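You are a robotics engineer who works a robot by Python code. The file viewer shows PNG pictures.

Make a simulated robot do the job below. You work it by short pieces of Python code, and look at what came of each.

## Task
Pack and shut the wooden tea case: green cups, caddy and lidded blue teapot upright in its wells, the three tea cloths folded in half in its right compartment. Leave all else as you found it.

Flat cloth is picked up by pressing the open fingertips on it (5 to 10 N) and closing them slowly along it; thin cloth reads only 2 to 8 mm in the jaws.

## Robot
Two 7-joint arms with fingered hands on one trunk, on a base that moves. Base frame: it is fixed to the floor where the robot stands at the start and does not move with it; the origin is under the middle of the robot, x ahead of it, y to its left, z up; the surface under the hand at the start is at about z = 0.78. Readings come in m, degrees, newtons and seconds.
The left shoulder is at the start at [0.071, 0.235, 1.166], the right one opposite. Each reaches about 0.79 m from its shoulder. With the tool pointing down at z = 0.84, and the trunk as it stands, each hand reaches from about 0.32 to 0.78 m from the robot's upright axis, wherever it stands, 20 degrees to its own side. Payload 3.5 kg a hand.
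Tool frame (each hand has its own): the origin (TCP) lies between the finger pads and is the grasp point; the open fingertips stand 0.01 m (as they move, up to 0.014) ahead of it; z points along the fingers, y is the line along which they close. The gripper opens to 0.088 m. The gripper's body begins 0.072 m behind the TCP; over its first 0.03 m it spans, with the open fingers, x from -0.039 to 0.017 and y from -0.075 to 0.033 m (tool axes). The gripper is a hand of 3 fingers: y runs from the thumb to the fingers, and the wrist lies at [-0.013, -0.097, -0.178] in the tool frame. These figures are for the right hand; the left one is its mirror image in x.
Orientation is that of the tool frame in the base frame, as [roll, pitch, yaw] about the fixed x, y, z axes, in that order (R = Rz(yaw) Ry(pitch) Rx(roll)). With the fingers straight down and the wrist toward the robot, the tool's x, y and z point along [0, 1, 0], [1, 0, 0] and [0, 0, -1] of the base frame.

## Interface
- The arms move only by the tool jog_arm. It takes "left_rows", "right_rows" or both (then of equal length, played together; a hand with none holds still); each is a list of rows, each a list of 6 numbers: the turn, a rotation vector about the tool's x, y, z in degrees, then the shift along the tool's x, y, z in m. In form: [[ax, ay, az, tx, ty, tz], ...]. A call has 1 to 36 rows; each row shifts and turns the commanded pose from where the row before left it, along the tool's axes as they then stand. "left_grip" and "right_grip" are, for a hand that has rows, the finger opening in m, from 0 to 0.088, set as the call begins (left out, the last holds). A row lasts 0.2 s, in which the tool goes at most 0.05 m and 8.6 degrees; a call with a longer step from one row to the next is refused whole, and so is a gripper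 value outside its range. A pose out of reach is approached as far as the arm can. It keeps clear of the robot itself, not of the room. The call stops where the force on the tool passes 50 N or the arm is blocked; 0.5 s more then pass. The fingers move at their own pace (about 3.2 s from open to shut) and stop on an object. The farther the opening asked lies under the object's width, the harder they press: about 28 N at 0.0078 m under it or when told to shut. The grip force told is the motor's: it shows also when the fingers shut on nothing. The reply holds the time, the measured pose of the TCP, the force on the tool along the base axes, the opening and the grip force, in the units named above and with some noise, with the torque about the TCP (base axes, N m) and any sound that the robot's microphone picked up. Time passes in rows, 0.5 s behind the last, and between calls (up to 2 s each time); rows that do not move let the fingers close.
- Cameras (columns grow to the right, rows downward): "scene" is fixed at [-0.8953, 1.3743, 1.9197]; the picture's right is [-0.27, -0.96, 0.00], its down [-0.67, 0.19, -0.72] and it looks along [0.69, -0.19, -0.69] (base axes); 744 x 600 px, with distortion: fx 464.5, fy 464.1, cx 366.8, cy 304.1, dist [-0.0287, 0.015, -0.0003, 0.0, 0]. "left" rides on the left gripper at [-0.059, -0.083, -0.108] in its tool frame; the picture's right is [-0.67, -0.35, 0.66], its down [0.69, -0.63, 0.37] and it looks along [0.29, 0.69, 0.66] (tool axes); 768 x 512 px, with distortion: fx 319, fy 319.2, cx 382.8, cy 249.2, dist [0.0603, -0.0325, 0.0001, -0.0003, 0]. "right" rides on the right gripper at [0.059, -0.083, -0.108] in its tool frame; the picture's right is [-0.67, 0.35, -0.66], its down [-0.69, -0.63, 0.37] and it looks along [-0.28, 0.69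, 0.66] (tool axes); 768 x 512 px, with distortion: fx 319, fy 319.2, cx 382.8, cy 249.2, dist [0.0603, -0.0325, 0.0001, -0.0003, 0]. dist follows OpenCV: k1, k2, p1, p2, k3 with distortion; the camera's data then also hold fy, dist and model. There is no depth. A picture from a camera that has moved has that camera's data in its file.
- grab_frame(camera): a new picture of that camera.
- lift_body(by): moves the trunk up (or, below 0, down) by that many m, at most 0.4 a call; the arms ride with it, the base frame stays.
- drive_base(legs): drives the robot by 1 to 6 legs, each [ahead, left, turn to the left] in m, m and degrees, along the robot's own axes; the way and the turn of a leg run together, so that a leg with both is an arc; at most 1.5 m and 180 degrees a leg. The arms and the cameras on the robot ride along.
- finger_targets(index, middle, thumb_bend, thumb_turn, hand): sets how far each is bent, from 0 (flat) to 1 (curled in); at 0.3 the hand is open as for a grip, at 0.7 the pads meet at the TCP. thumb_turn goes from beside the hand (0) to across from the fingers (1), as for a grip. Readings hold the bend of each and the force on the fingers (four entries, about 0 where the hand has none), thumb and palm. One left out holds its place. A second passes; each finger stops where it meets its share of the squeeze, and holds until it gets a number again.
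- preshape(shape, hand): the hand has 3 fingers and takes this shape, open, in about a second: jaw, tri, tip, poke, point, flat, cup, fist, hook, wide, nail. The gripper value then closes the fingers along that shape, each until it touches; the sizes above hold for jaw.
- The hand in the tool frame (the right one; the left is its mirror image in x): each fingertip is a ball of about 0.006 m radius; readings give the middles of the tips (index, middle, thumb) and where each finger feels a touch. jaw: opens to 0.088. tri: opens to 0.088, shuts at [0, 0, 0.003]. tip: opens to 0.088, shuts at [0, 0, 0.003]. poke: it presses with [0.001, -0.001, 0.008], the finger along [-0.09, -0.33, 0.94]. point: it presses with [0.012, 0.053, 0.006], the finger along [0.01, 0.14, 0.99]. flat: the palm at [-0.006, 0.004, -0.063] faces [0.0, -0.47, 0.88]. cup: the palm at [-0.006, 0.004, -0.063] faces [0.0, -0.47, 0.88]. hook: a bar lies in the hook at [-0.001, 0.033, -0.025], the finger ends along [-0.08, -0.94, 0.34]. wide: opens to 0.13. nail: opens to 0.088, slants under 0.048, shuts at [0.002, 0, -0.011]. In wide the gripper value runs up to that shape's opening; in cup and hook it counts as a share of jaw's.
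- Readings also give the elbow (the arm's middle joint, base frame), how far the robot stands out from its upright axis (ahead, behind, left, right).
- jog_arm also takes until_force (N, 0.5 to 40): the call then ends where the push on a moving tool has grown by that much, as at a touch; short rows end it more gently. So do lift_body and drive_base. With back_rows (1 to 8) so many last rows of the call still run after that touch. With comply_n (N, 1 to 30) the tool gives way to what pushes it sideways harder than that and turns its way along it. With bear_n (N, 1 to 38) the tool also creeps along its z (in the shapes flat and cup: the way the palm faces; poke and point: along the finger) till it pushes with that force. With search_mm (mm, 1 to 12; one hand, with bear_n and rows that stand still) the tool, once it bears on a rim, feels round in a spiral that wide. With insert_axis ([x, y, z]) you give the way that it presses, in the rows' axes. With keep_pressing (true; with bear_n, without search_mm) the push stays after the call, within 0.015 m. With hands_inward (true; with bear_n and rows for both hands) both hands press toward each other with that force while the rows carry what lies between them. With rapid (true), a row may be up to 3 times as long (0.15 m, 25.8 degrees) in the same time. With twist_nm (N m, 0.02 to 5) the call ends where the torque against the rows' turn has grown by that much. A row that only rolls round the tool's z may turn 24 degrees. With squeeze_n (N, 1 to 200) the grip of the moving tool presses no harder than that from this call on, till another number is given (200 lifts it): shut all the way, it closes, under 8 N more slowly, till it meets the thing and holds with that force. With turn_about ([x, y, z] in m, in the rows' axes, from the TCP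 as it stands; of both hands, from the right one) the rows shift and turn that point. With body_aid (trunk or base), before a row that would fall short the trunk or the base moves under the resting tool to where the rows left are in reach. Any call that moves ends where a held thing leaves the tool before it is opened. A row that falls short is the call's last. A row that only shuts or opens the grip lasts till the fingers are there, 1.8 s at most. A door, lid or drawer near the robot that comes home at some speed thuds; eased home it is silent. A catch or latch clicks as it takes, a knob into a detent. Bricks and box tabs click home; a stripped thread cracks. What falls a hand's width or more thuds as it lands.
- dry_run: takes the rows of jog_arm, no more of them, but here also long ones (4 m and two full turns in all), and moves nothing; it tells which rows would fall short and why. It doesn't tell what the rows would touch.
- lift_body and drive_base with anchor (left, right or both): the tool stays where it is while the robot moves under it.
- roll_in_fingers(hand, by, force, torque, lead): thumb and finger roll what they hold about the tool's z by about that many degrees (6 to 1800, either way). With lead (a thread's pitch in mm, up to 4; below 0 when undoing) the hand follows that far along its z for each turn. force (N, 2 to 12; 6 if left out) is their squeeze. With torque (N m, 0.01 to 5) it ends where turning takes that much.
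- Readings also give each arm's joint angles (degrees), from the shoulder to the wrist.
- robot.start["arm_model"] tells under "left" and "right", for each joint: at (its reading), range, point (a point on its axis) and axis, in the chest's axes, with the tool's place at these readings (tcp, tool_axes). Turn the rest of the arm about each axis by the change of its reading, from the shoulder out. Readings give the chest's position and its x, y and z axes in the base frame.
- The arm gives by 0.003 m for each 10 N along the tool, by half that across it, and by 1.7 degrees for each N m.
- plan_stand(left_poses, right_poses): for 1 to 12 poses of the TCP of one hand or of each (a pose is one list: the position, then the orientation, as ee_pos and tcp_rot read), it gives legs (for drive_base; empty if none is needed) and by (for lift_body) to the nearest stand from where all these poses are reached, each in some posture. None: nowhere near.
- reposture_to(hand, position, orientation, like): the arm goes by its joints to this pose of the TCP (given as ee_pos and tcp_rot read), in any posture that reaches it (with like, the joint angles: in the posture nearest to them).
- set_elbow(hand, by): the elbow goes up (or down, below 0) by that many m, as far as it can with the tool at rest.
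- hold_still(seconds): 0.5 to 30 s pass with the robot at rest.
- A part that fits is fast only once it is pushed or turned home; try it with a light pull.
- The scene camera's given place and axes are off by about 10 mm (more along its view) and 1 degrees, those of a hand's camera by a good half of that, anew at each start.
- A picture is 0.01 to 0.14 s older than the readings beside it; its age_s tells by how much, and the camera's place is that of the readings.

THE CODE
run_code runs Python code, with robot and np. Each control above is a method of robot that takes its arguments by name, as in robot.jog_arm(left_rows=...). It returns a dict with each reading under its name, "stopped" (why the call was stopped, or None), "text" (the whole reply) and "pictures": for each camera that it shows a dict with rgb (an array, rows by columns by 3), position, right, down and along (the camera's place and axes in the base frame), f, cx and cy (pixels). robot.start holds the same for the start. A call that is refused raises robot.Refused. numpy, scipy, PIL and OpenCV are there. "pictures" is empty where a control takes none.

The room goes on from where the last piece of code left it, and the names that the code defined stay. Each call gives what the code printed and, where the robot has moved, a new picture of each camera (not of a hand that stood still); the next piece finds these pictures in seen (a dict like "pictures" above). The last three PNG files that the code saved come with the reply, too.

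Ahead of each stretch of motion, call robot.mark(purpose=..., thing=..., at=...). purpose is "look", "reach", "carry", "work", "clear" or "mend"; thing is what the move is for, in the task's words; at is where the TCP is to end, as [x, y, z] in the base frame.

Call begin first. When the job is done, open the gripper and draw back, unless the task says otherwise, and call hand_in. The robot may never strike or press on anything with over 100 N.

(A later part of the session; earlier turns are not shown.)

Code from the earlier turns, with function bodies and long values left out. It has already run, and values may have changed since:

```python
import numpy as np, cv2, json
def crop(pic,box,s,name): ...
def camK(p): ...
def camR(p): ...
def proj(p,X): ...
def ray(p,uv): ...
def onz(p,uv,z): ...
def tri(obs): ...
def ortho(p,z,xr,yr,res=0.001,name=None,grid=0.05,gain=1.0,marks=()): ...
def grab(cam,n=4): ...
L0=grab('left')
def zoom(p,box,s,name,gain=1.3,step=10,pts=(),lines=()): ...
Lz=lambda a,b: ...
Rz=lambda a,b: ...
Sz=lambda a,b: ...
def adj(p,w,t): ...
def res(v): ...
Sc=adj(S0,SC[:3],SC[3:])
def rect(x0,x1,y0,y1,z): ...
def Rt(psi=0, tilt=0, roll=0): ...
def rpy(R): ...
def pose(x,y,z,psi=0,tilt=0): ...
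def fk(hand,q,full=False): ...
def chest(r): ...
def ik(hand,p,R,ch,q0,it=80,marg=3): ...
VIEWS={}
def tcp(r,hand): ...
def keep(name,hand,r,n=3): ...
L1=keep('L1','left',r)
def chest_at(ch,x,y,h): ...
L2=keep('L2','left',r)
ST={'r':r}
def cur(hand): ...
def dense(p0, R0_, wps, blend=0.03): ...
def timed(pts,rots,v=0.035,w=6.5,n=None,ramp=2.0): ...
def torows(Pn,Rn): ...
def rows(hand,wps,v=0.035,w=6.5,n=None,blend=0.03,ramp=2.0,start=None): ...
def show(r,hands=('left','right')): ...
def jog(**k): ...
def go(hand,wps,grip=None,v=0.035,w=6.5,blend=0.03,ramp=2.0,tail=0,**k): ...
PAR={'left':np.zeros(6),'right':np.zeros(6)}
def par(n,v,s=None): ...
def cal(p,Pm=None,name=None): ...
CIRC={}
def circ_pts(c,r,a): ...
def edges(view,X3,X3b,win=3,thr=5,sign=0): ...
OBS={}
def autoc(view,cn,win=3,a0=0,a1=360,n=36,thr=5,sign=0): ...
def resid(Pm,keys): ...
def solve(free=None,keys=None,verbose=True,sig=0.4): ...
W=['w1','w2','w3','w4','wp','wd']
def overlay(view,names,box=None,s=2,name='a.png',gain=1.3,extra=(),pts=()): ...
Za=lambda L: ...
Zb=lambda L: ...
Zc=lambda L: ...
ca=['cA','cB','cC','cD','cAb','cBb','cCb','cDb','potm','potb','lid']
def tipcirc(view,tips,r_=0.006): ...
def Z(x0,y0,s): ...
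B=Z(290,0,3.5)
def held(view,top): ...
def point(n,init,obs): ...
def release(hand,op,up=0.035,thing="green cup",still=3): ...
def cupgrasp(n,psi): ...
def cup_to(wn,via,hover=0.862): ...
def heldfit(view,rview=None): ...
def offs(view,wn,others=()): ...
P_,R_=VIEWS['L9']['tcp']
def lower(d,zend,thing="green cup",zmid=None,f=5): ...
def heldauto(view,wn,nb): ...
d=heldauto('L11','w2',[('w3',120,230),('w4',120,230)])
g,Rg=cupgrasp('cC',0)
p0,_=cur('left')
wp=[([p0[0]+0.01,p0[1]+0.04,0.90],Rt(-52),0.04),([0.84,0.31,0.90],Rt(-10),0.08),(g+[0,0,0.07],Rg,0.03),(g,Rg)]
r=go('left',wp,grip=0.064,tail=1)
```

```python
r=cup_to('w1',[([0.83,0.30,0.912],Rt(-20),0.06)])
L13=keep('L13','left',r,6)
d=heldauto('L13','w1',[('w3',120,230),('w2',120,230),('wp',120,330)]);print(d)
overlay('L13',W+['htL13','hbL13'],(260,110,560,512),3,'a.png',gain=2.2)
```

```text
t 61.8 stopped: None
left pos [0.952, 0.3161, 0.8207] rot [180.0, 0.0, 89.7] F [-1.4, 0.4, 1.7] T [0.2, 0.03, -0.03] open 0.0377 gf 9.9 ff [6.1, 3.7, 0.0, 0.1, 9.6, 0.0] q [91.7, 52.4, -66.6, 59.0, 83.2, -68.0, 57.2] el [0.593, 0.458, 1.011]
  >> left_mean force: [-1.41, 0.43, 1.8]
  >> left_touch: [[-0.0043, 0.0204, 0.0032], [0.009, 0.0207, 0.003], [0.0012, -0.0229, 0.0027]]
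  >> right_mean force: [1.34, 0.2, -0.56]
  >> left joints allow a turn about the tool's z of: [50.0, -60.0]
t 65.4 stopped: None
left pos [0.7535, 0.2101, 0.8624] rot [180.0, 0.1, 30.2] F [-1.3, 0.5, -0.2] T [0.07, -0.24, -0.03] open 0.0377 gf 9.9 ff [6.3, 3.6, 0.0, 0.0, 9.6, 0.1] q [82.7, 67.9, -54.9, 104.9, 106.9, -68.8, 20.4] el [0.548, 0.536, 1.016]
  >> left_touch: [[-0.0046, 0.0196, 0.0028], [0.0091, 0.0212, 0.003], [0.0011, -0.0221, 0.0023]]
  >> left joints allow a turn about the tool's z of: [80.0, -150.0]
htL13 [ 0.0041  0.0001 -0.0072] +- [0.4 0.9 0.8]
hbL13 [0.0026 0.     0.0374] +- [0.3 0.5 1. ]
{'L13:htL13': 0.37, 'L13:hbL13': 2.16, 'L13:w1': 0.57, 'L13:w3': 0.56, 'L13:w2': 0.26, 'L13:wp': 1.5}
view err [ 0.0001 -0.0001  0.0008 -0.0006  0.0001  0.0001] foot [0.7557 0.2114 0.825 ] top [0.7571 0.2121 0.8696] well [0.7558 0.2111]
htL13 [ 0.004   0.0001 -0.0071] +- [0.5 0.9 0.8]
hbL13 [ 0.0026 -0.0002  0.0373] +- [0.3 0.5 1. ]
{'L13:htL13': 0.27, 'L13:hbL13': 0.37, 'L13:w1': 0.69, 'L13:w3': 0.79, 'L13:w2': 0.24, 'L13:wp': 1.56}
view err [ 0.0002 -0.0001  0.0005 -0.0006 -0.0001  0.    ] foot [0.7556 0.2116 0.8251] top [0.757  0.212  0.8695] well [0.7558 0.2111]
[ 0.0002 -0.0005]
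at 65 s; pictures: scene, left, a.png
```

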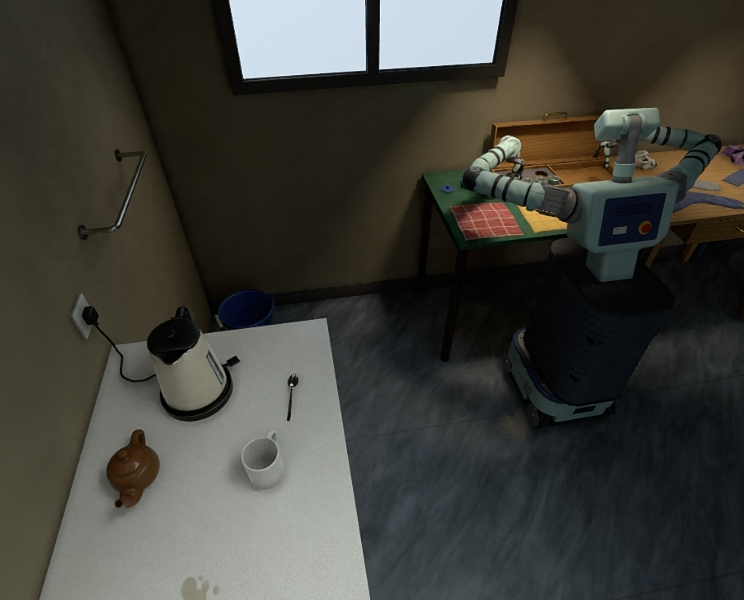

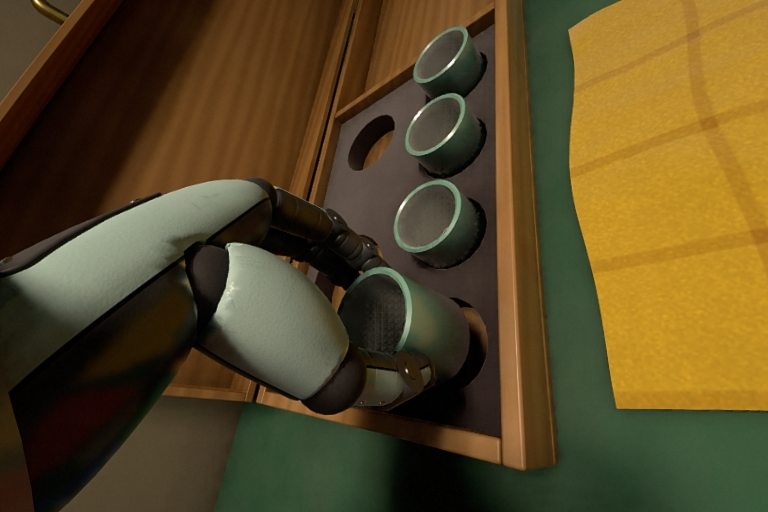

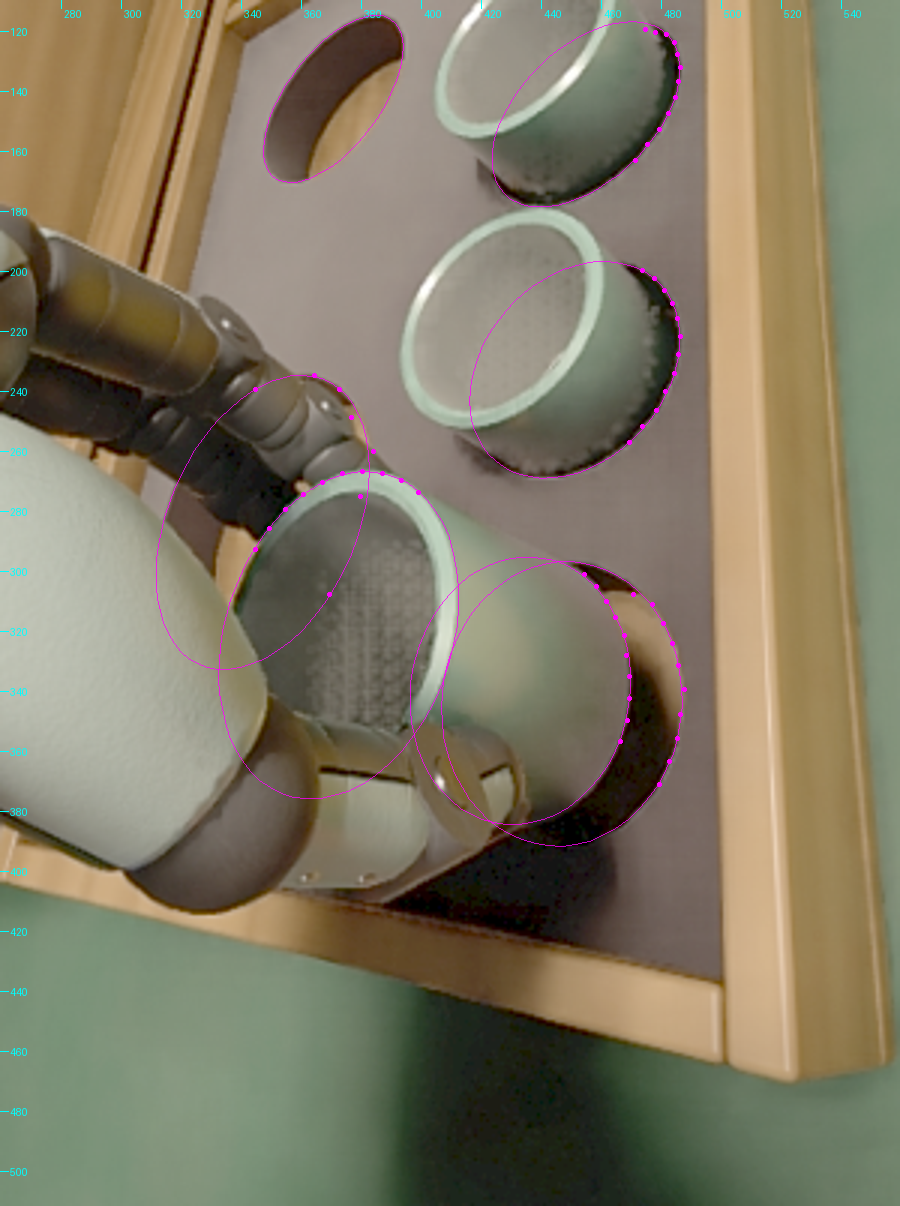

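```python
OBS.pop(('L13','wp'))
r=lower(d+[-0.0003,0],ST['zpick']+0.009)
assert r['left_ee_pos'][2]<ST['zpick']+0.012
r=release('left',0.049)
L14=keep('L14','left',r)
zoom(L0,(310,255,390,325),12,'a.png',gain=1.6);zoom(L2,(335,305,415,385),12,'b.png',gain=1.6);zoom(L1,(255,230,345,300),12,'c.png',gain=1.6)
```

```text
t 67.8 stopped: stopped in row 7 (left hand): the force on the tool changed by as much as was asked; the commanded pose now lies on the row's line, as far along as the tool got
left pos [0.7536, 0.2099, 0.83] rot [180.0, 0.0, 30.2] F [-0.1, -0.2, 0.5] T [0.27, -0.15, -0.03] open 0.038 gf 10.2 ff [6.1, 3.8, 0.0, 0.0, 9.7, 0.0] q [79.0, 66.6, -55.5, 104.7, 102.4, -65.5, 19.1] el [0.547, 0.536, 0.998]
  >> left_touch: [[-0.0036, 0.0197, 0.0029], [0.0089, 0.0202, 0.0029], [0.0003, -0.023, 0.0021]]
  >> left joints allow a turn about the tool's z of: [90.0, -150.0]
  >> stopped in row 7 (left hand): the force on the tool changed by as much as was asked; the commanded pose now lies on the row's line, as far along as the tool got
t 70.9 stopped: None
left pos [0.7539, 0.2096, 0.8639] rot [180.0, 0.1, 30.3] F [-2.1, 0.4, 0.0] T [0.08, -0.19, -0.13] open 0.0483 gf 0.1 ff [0.0, 0.0, 0.0, 0.0, 0.0, 0.0] q [82.8, 67.8, -54.7, 104.8, 107.0, -69.1, 20.6] el [0.549, 0.535, 1.016]
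  >> left joints allow a turn about the tool's z of: [80.0, -150.0]
at 71 s; pictures: scene, left, a.png, b.png, c.png
```

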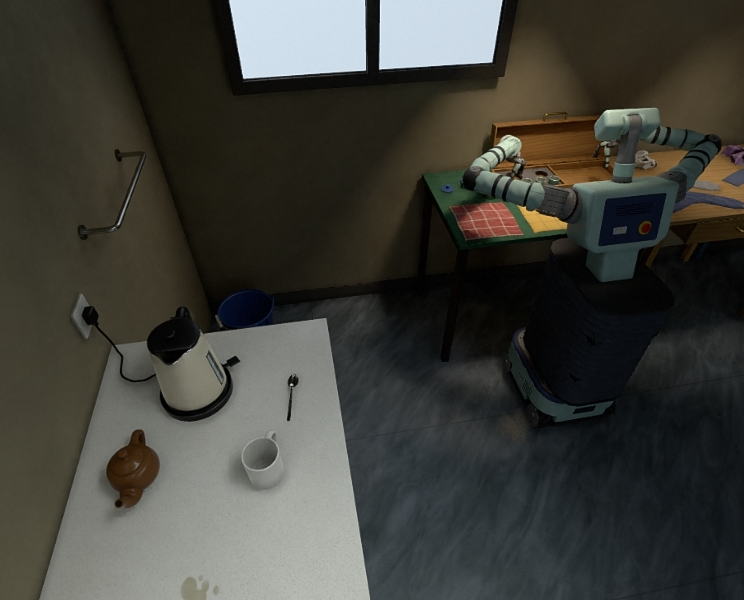

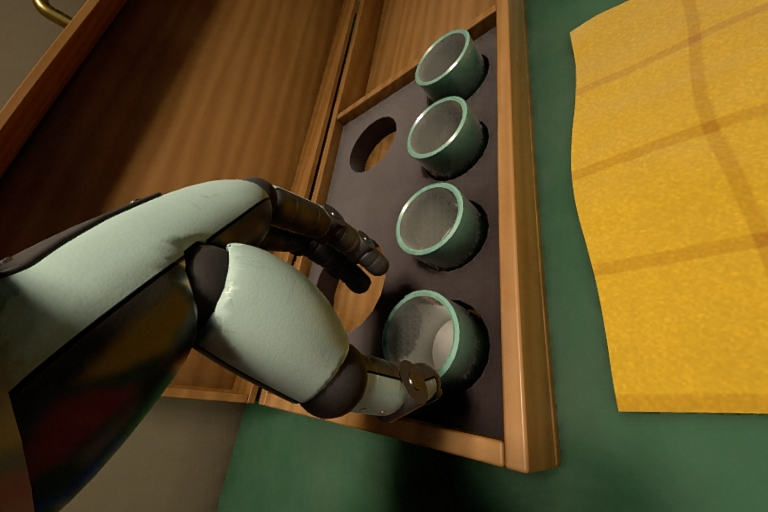

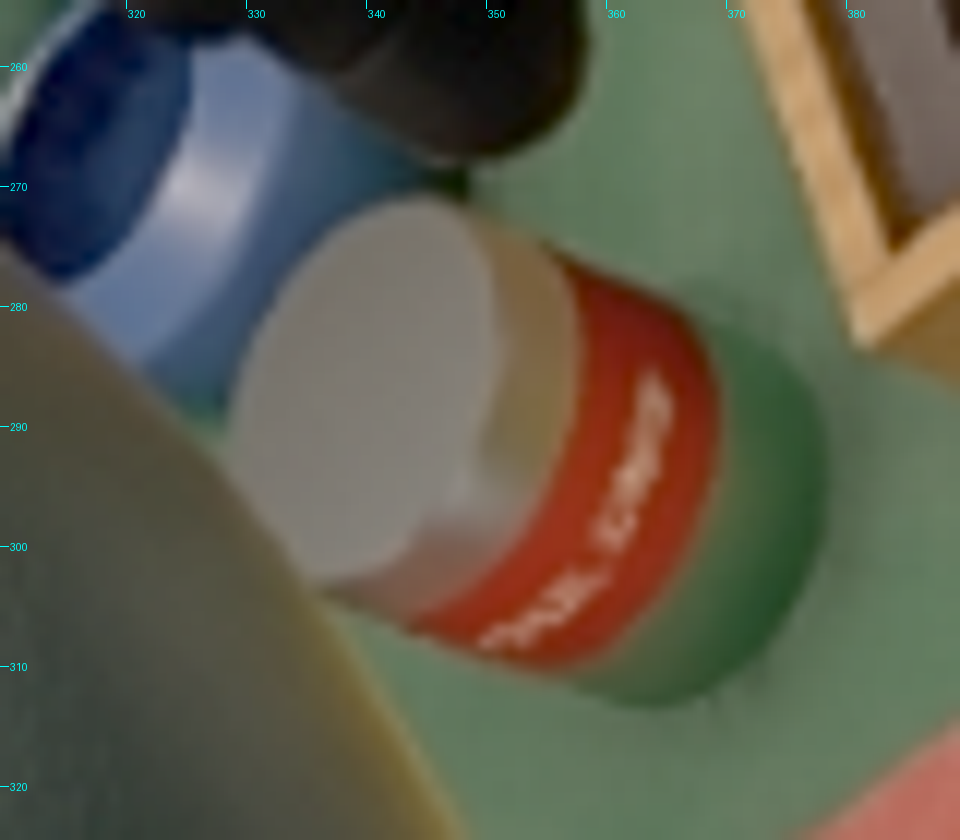

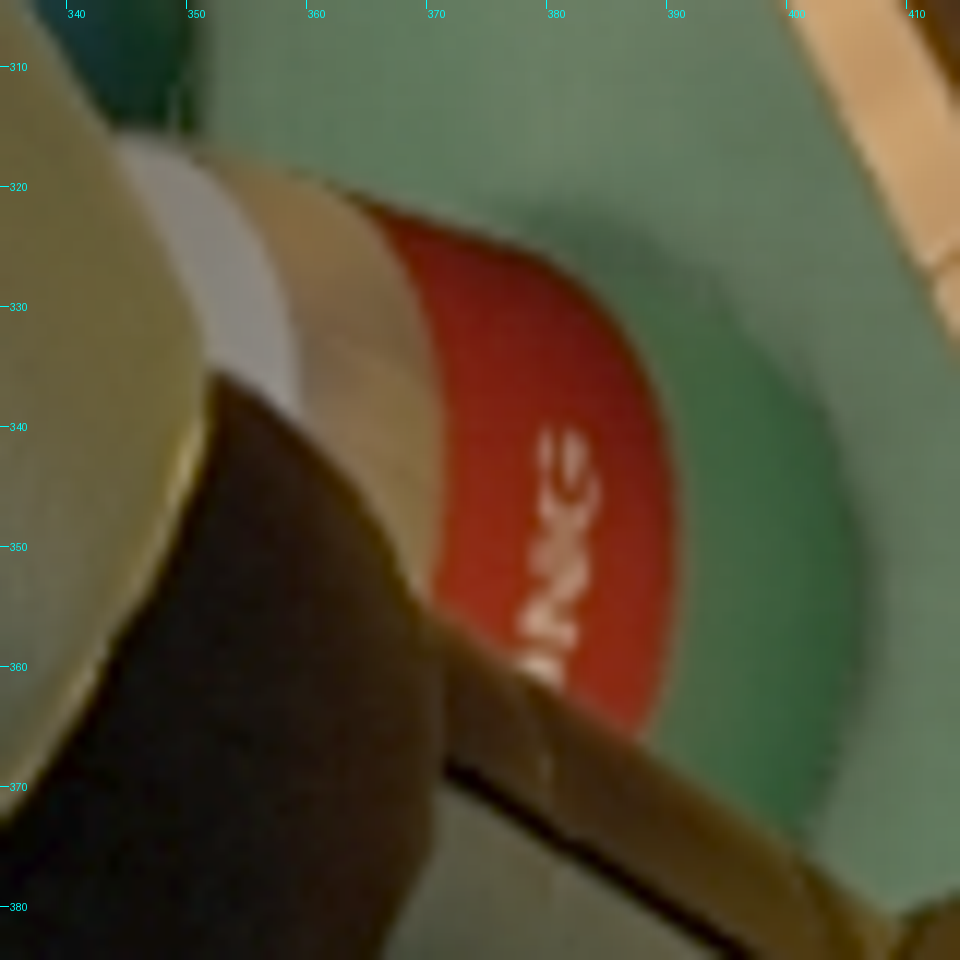

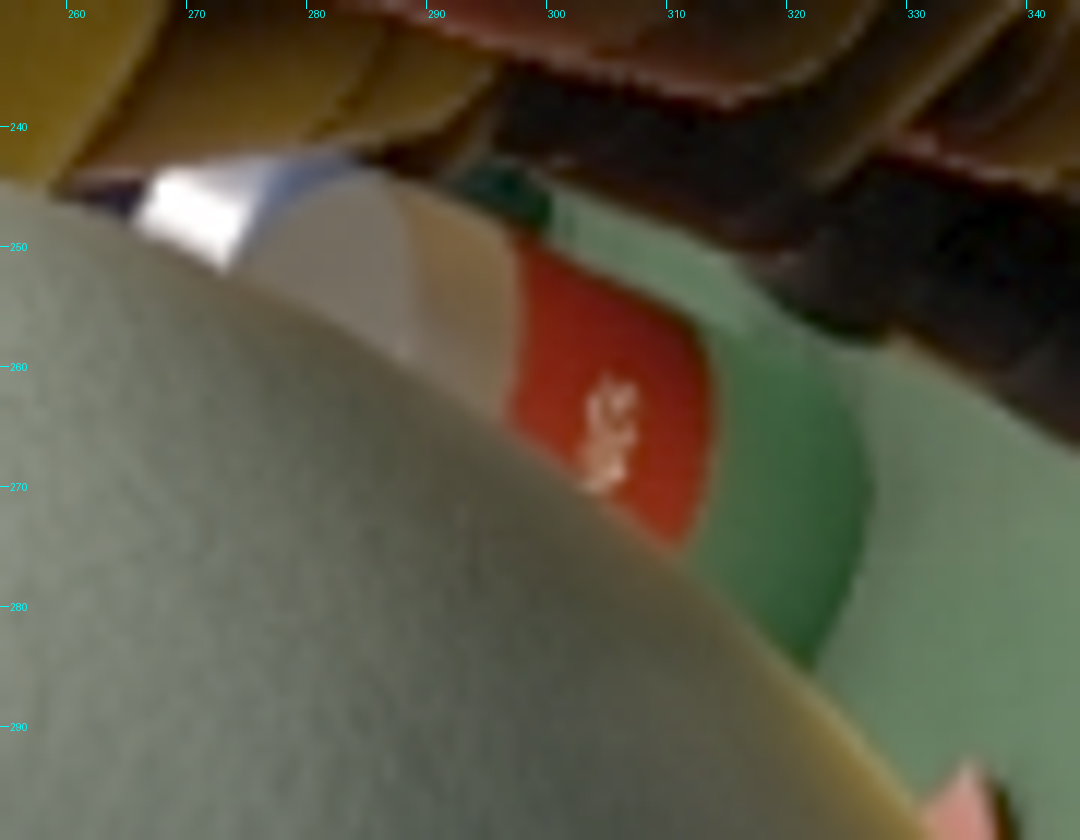

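```python
a_=Z(310,255,12);b_=Z(335,305,12);c_=Z(255,230,12)
par('cad',(.754,.327));par('zd',.845);par('rdd',.027);par('zd1',.83);par('zd2',.80)
for n,z in(('cadt','zd'),('cad1','zd1'),('cad2','zd2'),('cadb','zt')):CIRC[n]=(lambda Pm,z=z:(np.r_[Pm['cad'],Pm[z]],Pm['rdd'][0]))
OBS[('L0','cadt')]=a_([(425,196),(330,232),(250,335),(228,420),(335,582),(420,530),(480,420),(497,310),(475,225)])
OBS[('L0','cad1')]=a_([(575,300),(578,400),(530,520),(440,608)])
OBS[('L0','cad2')]=a_([(705,345),(721,430),(690,555),(600,655)])
OBS[('L0','cadb')]=a_([(810,390),(829,480),(795,600),(720,685),(650,708)])
OBS[('L2','cadt')]=b_([(150,138),(220,180),(275,275),(299,390)])
OBS[('L2','cad1')]=b_([(380,225),(430,330),(445,450),(435,580)])
OBS[('L2','cad2')]=b_([(590,292),(655,390),(680,540),(655,700)])
OBS[('L2','cadb')]=b_([(830,425),(866,560),(855,700),(812,825)])
OBS[('L1','cadt')]=c_([(260,225),(350,170),(405,210),(418,300)])
OBS[('L1','cad1')]=c_([(515,250),(522,320),(508,405)])
OBS[('L1','cad2')]=c_([(705,345),(716,420),(690,535)])
OBS[('L1','cadb')]=c_([(860,430),(870,510),(820,640)])
solve(free=['cad','zd','rdd','zd1','zd2'],keys=[k for k in OBS if k[1].startswith('cad')])
print('spout tip',tri([(cal('L2'),(310+74/4-.5,200+297/4-.5)),(Sc,Sz(482,492))]))
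print('handle far',tri([(cal('L3'),Zb([(432,700)])[0]),(cal('L4'),B([(562,330)])[0])]))
print('handle root up',tri([(cal('L3'),Zb([(570,578)])[0]),(cal('L4'),B([(663,180)])[0])]))
print('handle root low',tri([(cal('L3'),Zb([(600,655)])[0]),(cal('L4'),B([(718,285)])[0])]))
print('spout knee',tri([(cal('L3'),Zb([(1265,135)])[0]),(cal('L2'),(310+100/4-.5,200+345/4-.5))]))
print('knob top',tri([(cal('L3'),Za([(400,450)])[0]),(cal('L4'),B([(345,688)])[0])]))
pot=PAR['pot'];a=np.linspace(0,2*np.pi,60)
overlay('L3',['potm','potb'],(540,0,768,190),5,'a.png',extra=[circ_pts(np.r_[pot,z],0.0365,a) for z in(0.822,)]);
overlay('L4',['potm','potb'],(440,0,680,140),5,'b.png',extra=[circ_pts(np.r_[pot,z],0.0365,a) for z in(0.822,)])
```

```text
cad [0.7533 0.3214] +- [0.3 0.3]
zd [0.8498] +- [0.3]
rdd [0.0276] +- [0.2]
zd1 [0.8344] +- [0.3]
zd2 [0.8067] +- [0.4]
{'L0:cadt': 0.17, 'L0:cad1': 0.14, 'L0:cad2': 0.23, 'L0:cadb': 0.27, 'L2:cadt': 0.38, 'L2:cad1': 0.47, 'L2:cad2': 0.24, 'L2:cadb': 0.36, 'L1:cadt': 0.52, 'L1:cad1': 0.22, 'L1:cad2': 0.04, 'L1:cadb': 0.3}
spout tip (array([0.8631, 0.3125, 0.8257]), [array([1.2, 0.8]), array([-0.1, -0.4])])
handle far (array([0.8609, 0.4243, 0.8234]), [array([ 0.4, -0.3]), array([-0.4,  0.5])])
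handle root up (array([0.8596, 0.4032, 0.828 ]), [array([-0.2,  0.1]), array([ 0.2, -0.2])])
handle root low (array([0.8605, 0.4032, 0.8084]), [array([-0.7,  0.4]), array([ 0.7, -0.6])])
spout knee (array([0.8529, 0.3176, 0.8186]), [array([1.3, 2.9]), array([-0.9, -1.1])])
knob top (array([0.8651, 0.4852, 0.8054]), [array([-0.,  0.]), array([ 0. , -0.1])])
at 71 s; pictures: a.png, b.png
```

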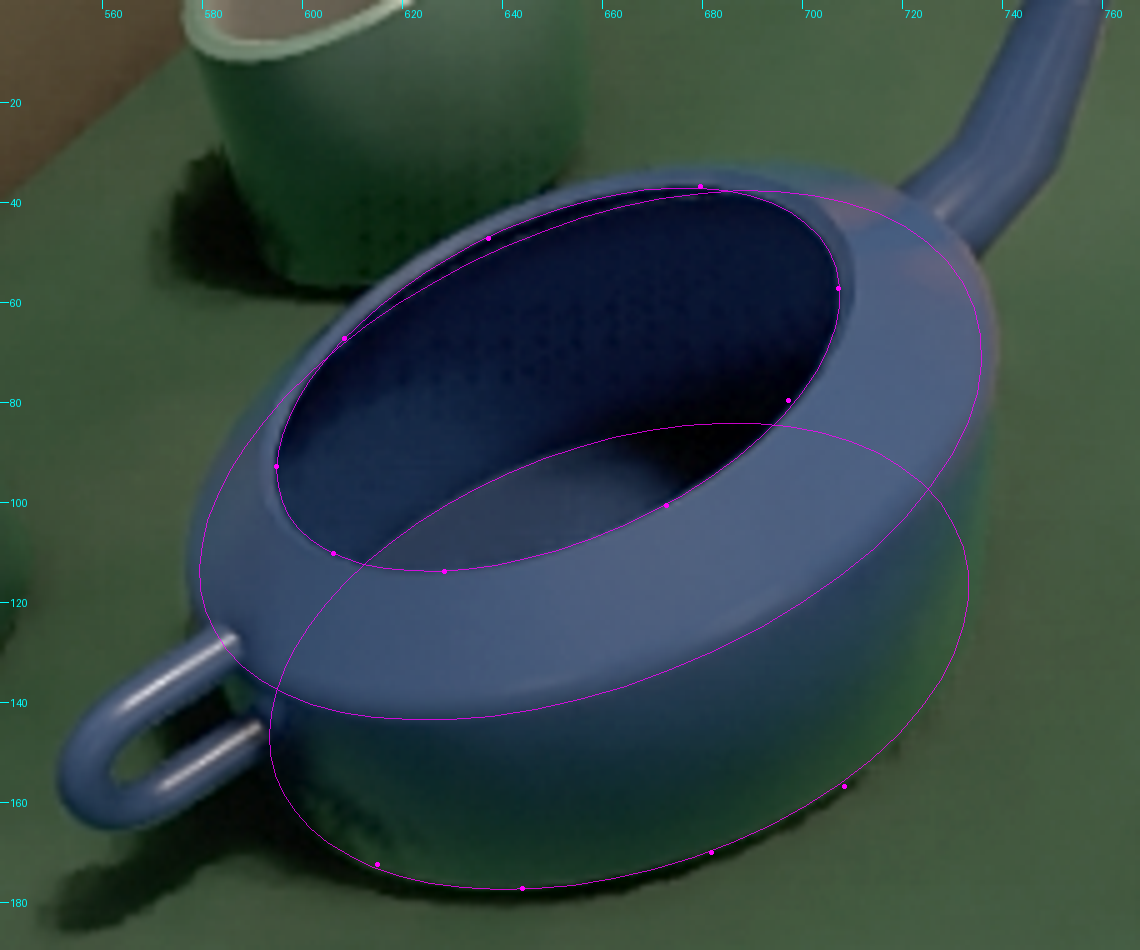

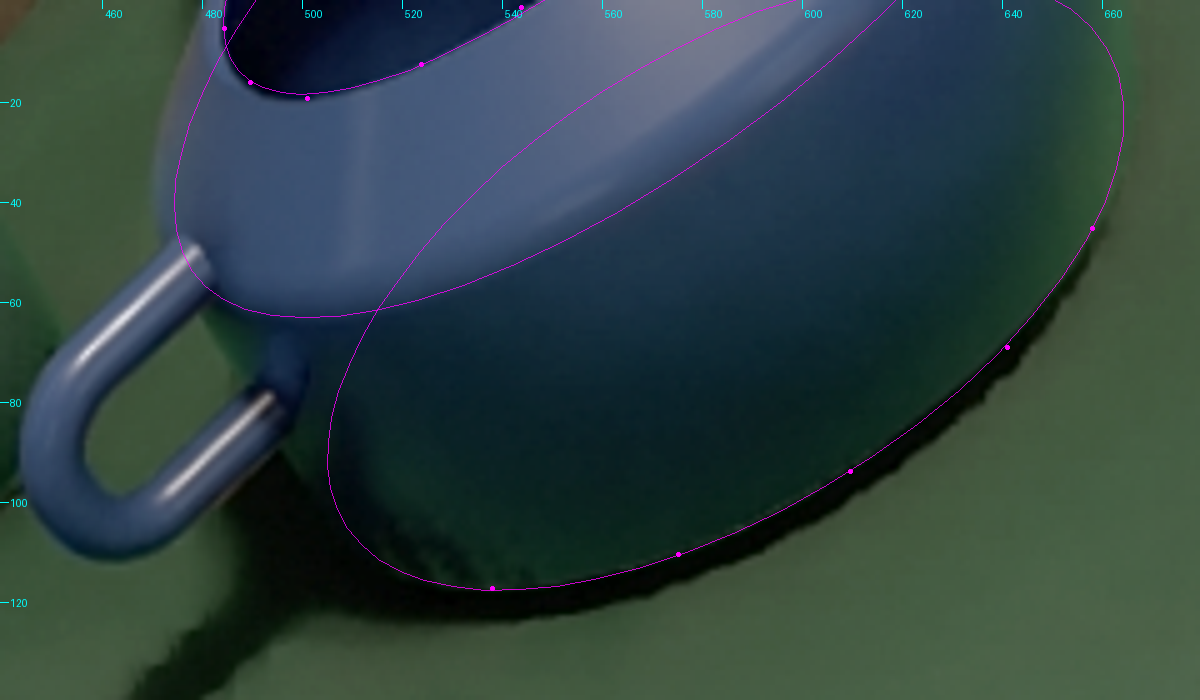

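```python
Rg=Rt(-30);g=np.r_[PAR['cad'],0.833]-Rg@np.array([0.002,-0.0005,0])
robot.mark(purpose="reach",thing="caddy",at=list(g))
p0,_=cur('left')
wp=[([p0[0],p0[1]+0.02,0.892],Rt(-54),0.025),(np.r_[g[:2],0.892],Rg,0.025),(g,Rg)]
print(robot.dry_run(left_rows=rows('left',wp))['text'])
r=go('left',wp,grip=0.076,v=0.028,tail=1)
L15=keep('L15','left',r)
overlay('L15',['cadt','cad1','cad2','cadb','potm','potb']+W,(260,0,768,512),2,'a.png',gain=1.5)
```

```text
every row is in reach
left fingertips at the last pose, as now bent (base frame): [[0.777, 0.3, 0.831], [0.784, 0.312, 0.831], [0.726, 0.335, 0.832]]
t 73.4 stopped: None
left pos [0.7535, 0.32, 0.8334] rot [180.0, 0.0, 59.5] F [-1.0, -1.7, 0.4] T [0.37, -0.13, 0.15] open 0.0752 gf 0.1 ff [0.0, 0.0, 0.0, 0.0, 0.0, 0.0] q [73.5, 84.6, -55.9, 115.0, 89.2, -61.1, 47.7] el [0.484, 0.597, 1.037]
  >> left joints allow a turn about the tool's z of: [100.0, -80.0]
at 73 s; pictures: scene, left, a.png
```

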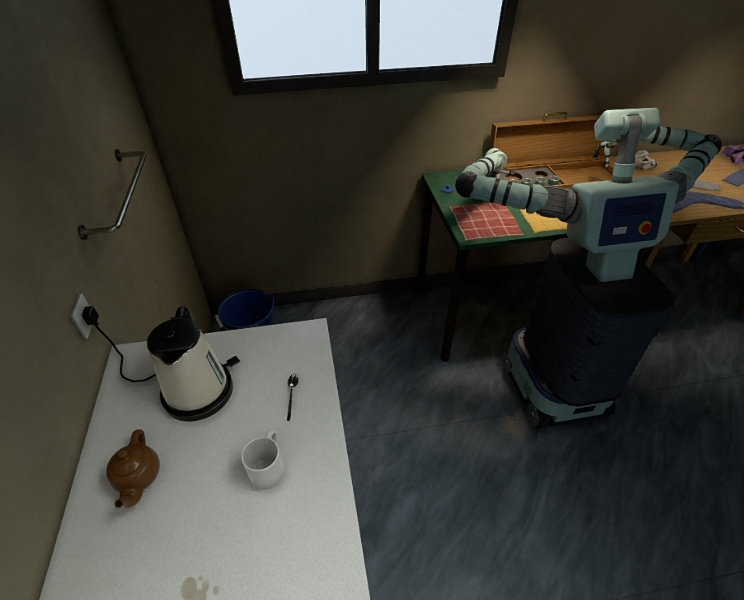

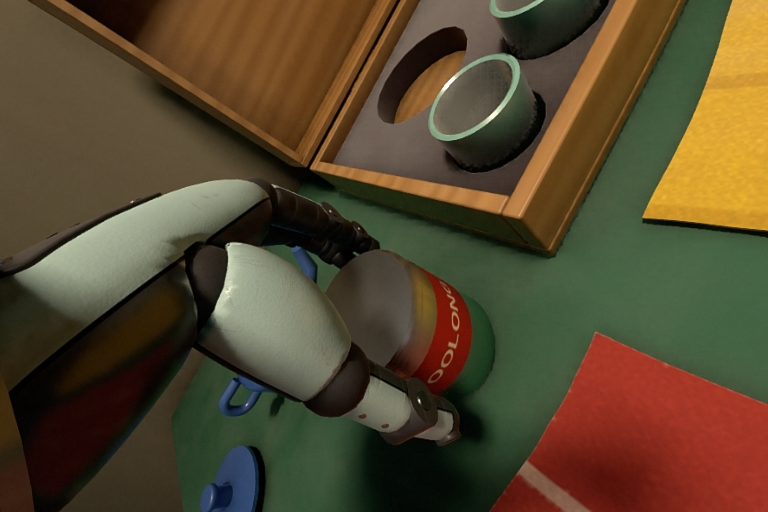

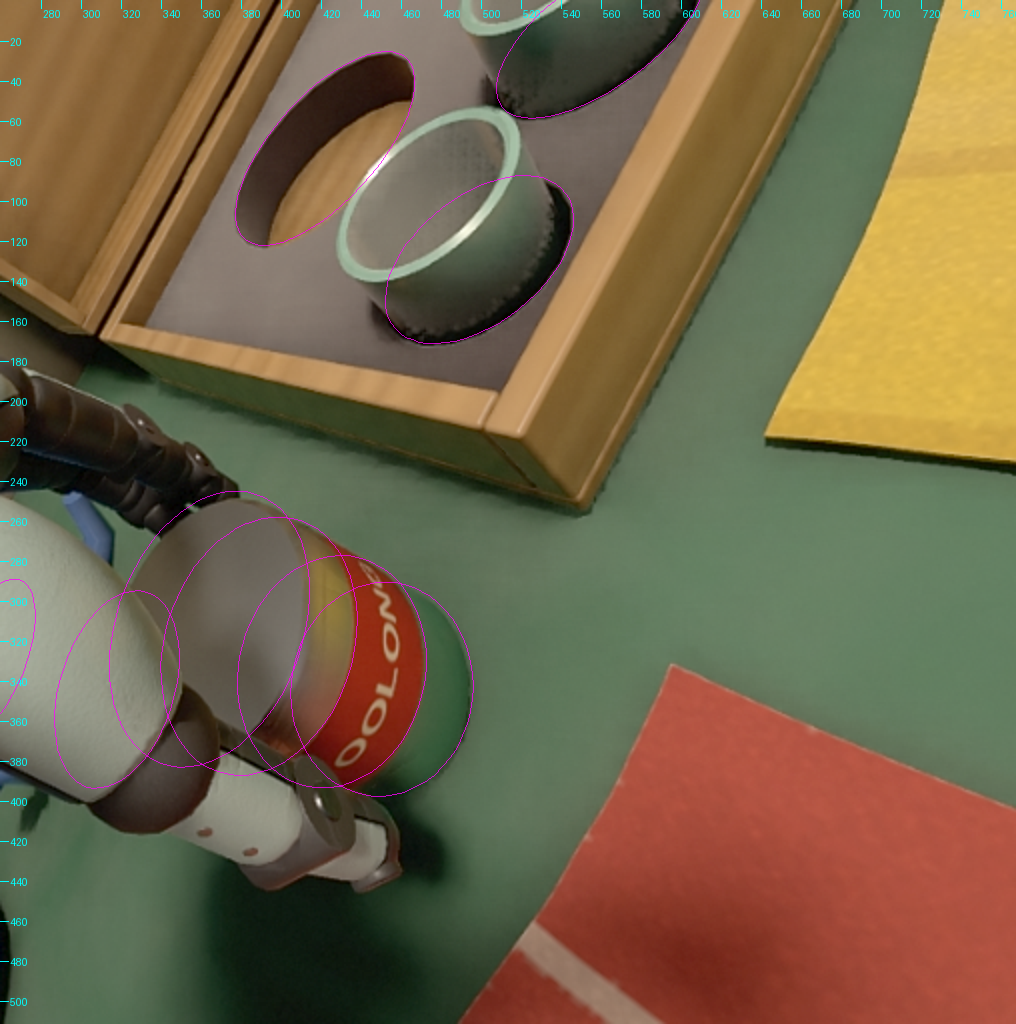

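```python
r=jog(left_rows=[[0]*6]*3,left_grip=0.0,squeeze_n=10)
assert 0.044<r['left_opening']<0.057 and r['left_grasp_force']>3
p0,R0_=cur('left');ST['zpick']=p0[2];Rw=Rt(-35);t=np.r_[PAR['wd'],0.877]-Rw@np.array([0.002,-0.0005,0])
robot.mark(purpose="carry",thing="caddy",at=[t[0],t[1],0.843])
wp=[(p0+[0,0,0.085],R0_,0.035),(np.r_[t[:2],0.918],Rw,0.035),(t,Rw)]
d=robot.dry_run(left_rows=rows('left',wp))['text'];assert d.startswith('every'),d
r=go('left',wp,tail=1)
L16=keep('L16','left',r,6);R16=keep('R16','right',r)
def heldc(view,name,z_at_pick,rad,off=(0.002,-0.0005)):
    P_,R_=VIEWS[view]['tcp']
    par(name,(off[0],off[1],ST['zpick']-z_at_pick),(0.003,0.003,0.001));CIRC[name]=lambda Pm:(P_+R_@Pm[name],rad)
heldc('L16','htL16',0.848,0.0272);heldc('L16','hbL16',PAR['zt'][0],0.0274)
overlay('L16',W+['htL16','hbL16'],(300,200,640,512),3,'a.png',gain=2.2);overlay('R16',['wd','w4','htL16','hbL16'],(80,0,300,180),5,'b.png',gain=1.8)
```

```text
t 75.4 stopped: None
left pos [0.7536, 0.3199, 0.8337] rot [180.0, 0.1, 59.5] F [-0.8, -1.6, 0.4] T [0.37, -0.12, 0.16] open 0.0511 gf 10.5 ff [5.6, 3.5, 0.0, 0.0, 8.9, 0.0] q [73.5, 84.6, -55.9, 115.0, 89.2, -61.1, 47.7] el [0.484, 0.597, 1.037]
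  >> left_mean force: [-0.91, -1.76, 0.39]
  >> left_touch: [[-0.0043, 0.0268, 0.0041], [0.0088, 0.0277, 0.0037], [0.0017, -0.0282, 0.0036]]
  >> right_mean force: [0.94, 1.12, 0.48]
  >> left joints allow a turn about the tool's z of: [100.0, -80.0]
t 79.4 stopped: None
left pos [0.8276, 0.0146, 0.8758] rot [-179.9, -0.3, 55.5] F [0.3, -0.1, -0.8] T [0.11, 0.19, -0.1] open 0.0511 gf 9.7 ff [5.4, 3.5, 0.0, 0.0, 8.9, 0.0] q [102.9, 30.5, -65.8, 70.7, 86.8, -77.4, 58.4] el [0.615, 0.333, 1.029]
  >> left_touch: [[-0.004, 0.0272, 0.0034], [0.0088, 0.0282, 0.0032], [0.0004, -0.0281, 0.0029]]
  >> left joints allow a turn about the tool's z of: [60.0, -80.0]
at 79 s; pictures: scene, left, a.png, b.png
```

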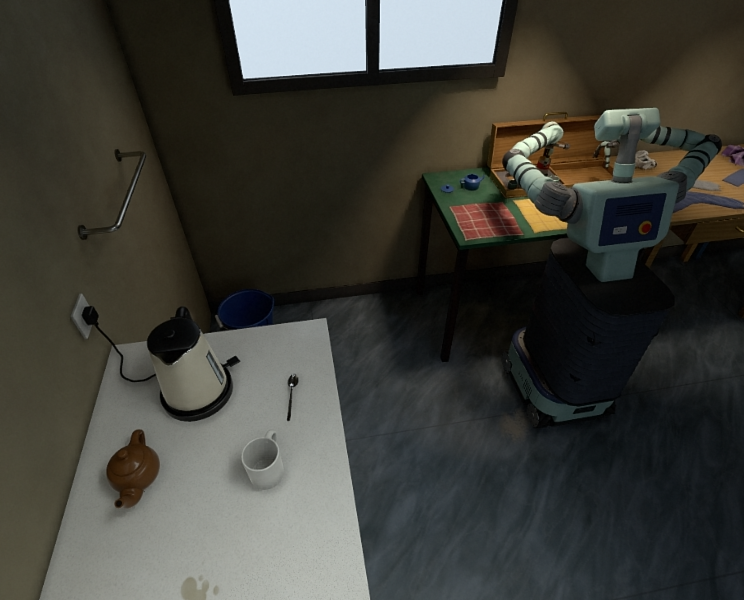

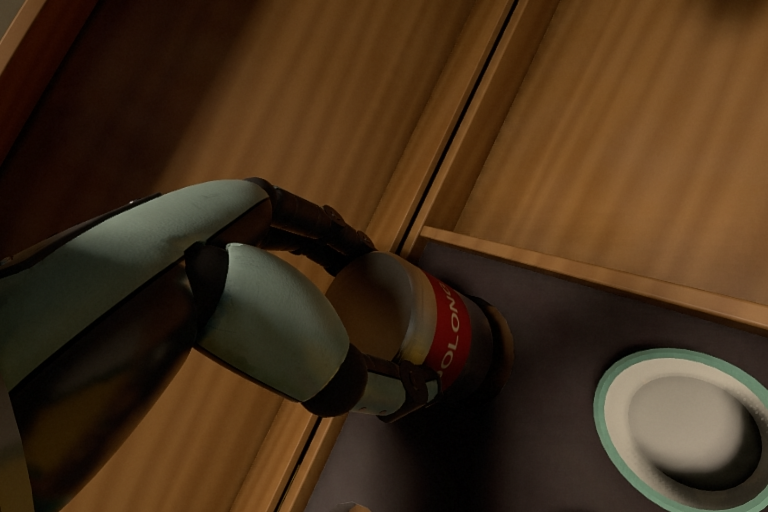

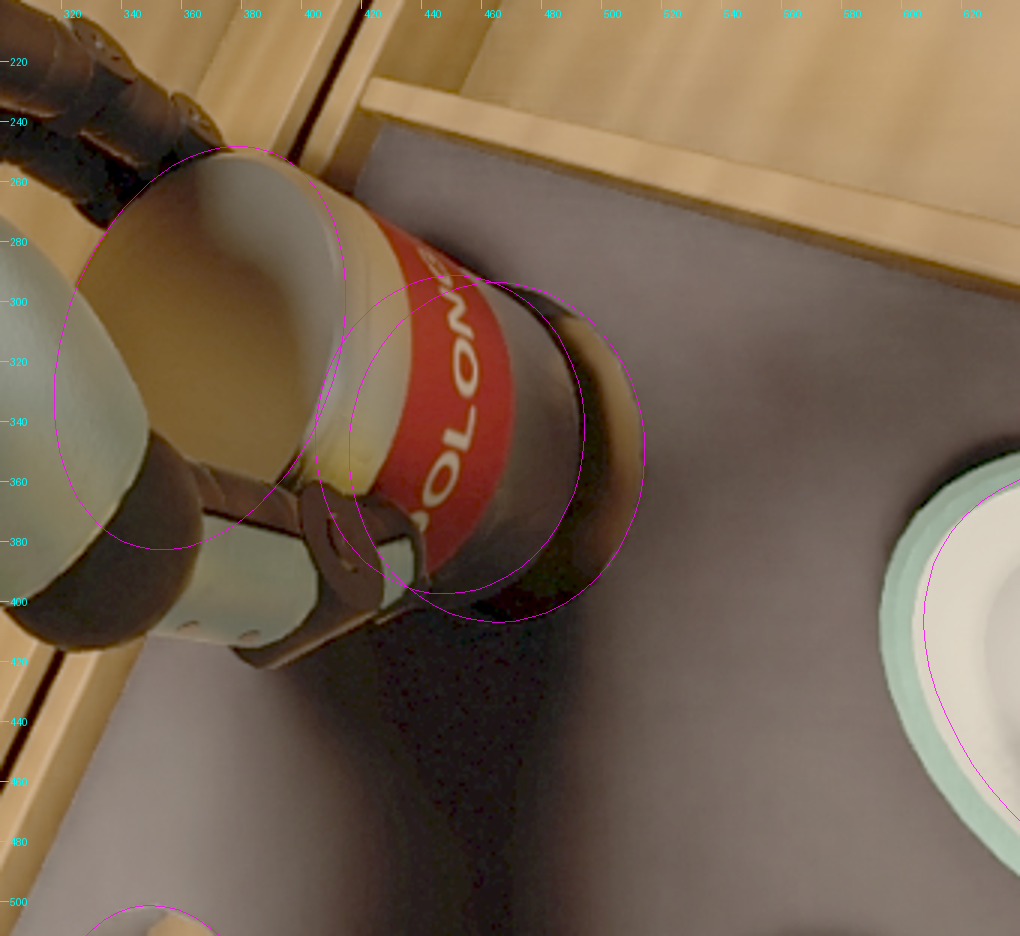

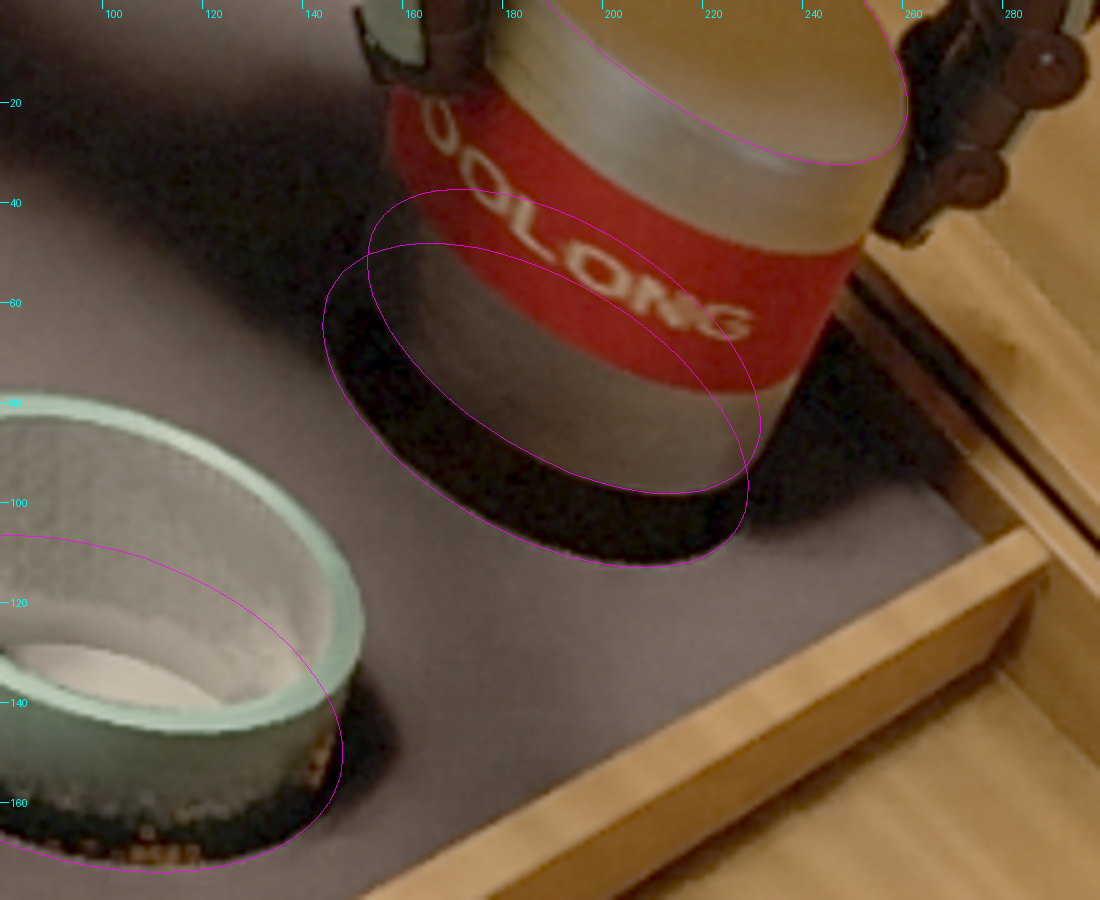

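```python
d=PAR['wd']-CIRC['hbL16'](PAR)[0][:2]+[-0.0005,0];print(d)
r=lower(d,ST['zpick']+0.009,thing="caddy")
assert r['left_ee_pos'][2]<ST['zpick']+0.012
r=release('left',0.062,up=0.042,thing="caddy")
Rg=Rt(-4);g=np.r_[PAR['pot'],0.818]-Rg@np.array([0.002,-0.0005,0])
robot.mark(purpose="reach",thing="blue teapot",at=list(g))
p0,_=cur('left')
wp=[([0.81,0.10,0.895],Rt(-30),0.06),([0.82,0.27,0.895],Rt(-12),0.06),(np.r_[g[:2],0.885],Rg,0.03),(np.r_[g[:2],0.85],Rg)]
print(robot.dry_run(left_rows=rows('left',wp))['text'])
r=go('left',wp,grip=0.088,tail=1)
L17=keep('L17','left',r);R17=keep('R17','right',r)
overlay('L17',['potm','potb','lid']+W,(260,100,768,512),2,'a.png',gain=1.5);overlay('R17',['wd'],(0,0,300,250),3,'b.png',gain=1.5)
```

```text
[-0.002  -0.0001]
t 81.7 stopped: stopped in row 7 (left hand): the force on the tool changed by as much as was asked; the commanded pose now lies on the row's line, as far along as the tool got
left pos [0.826, 0.0152, 0.8436] rot [-179.9, -0.2, 55.5] F [-1.0, -0.7, 0.4] T [0.23, -0.09, -0.05] open 0.0511 gf 9.8 ff [5.5, 3.6, 0.1, 0.1, 9.0, 0.0] q [99.7, 29.9, -66.7, 71.4, 82.9, -74.6, 58.7] el [0.614, 0.335, 1.01]
  >> left_touch: [[-0.004, 0.0269, 0.0035], [0.0088, 0.0277, 0.0027], [-0.0003, -0.0282, 0.0025]]
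  >> left joints allow a turn about the tool's z of: [60.0, -80.0]
  >> stopped in row 7 (left hand): the force on the tool changed by as much as was asked; the commanded pose now lies on the row's line, as far along as the tool got
t 84.2 stopped: None
left pos [0.825, 0.015, 0.8857] rot [-179.9, -0.3, 55.5] F [-1.7, 0.5, 0.3] T [0.18, -0.2, -0.04] open 0.0628 gf 0.0 ff [0.1, 0.0, 0.0, 0.1, 0.1, 0.1] q [103.4, 30.8, -64.9, 71.4, 87.6, -79.0, 59.0] el [0.615, 0.334, 1.032]
  >> left joints allow a turn about the tool's z of: [60.0, -80.0]
every row is in reach
left fingertips at the last pose, as now bent (base frame): [[0.896, 0.356, 0.846], [0.897, 0.371, 0.846], [0.822, 0.367, 0.846]]
t 88.1 stopped: None
left pos [0.8592, 0.3643, 0.8497] rot [-179.7, 0.1, 85.6] F [-3.2, -0.8, 1.8] T [0.36, -0.21, -0.06] open 0.0858 gf 0.2 ff [0.0, 0.0, 0.1, 0.0, 0.1, 0.1] q [84.1, 74.7, -61.6, 91.8, 86.6, -72.2, 64.9] el [0.53, 0.558, 1.033]
  >> left joints allow a turn about the tool's z of: [90.0, -90.0]
at 88 s; pictures: scene, left, a.png, b.png
```

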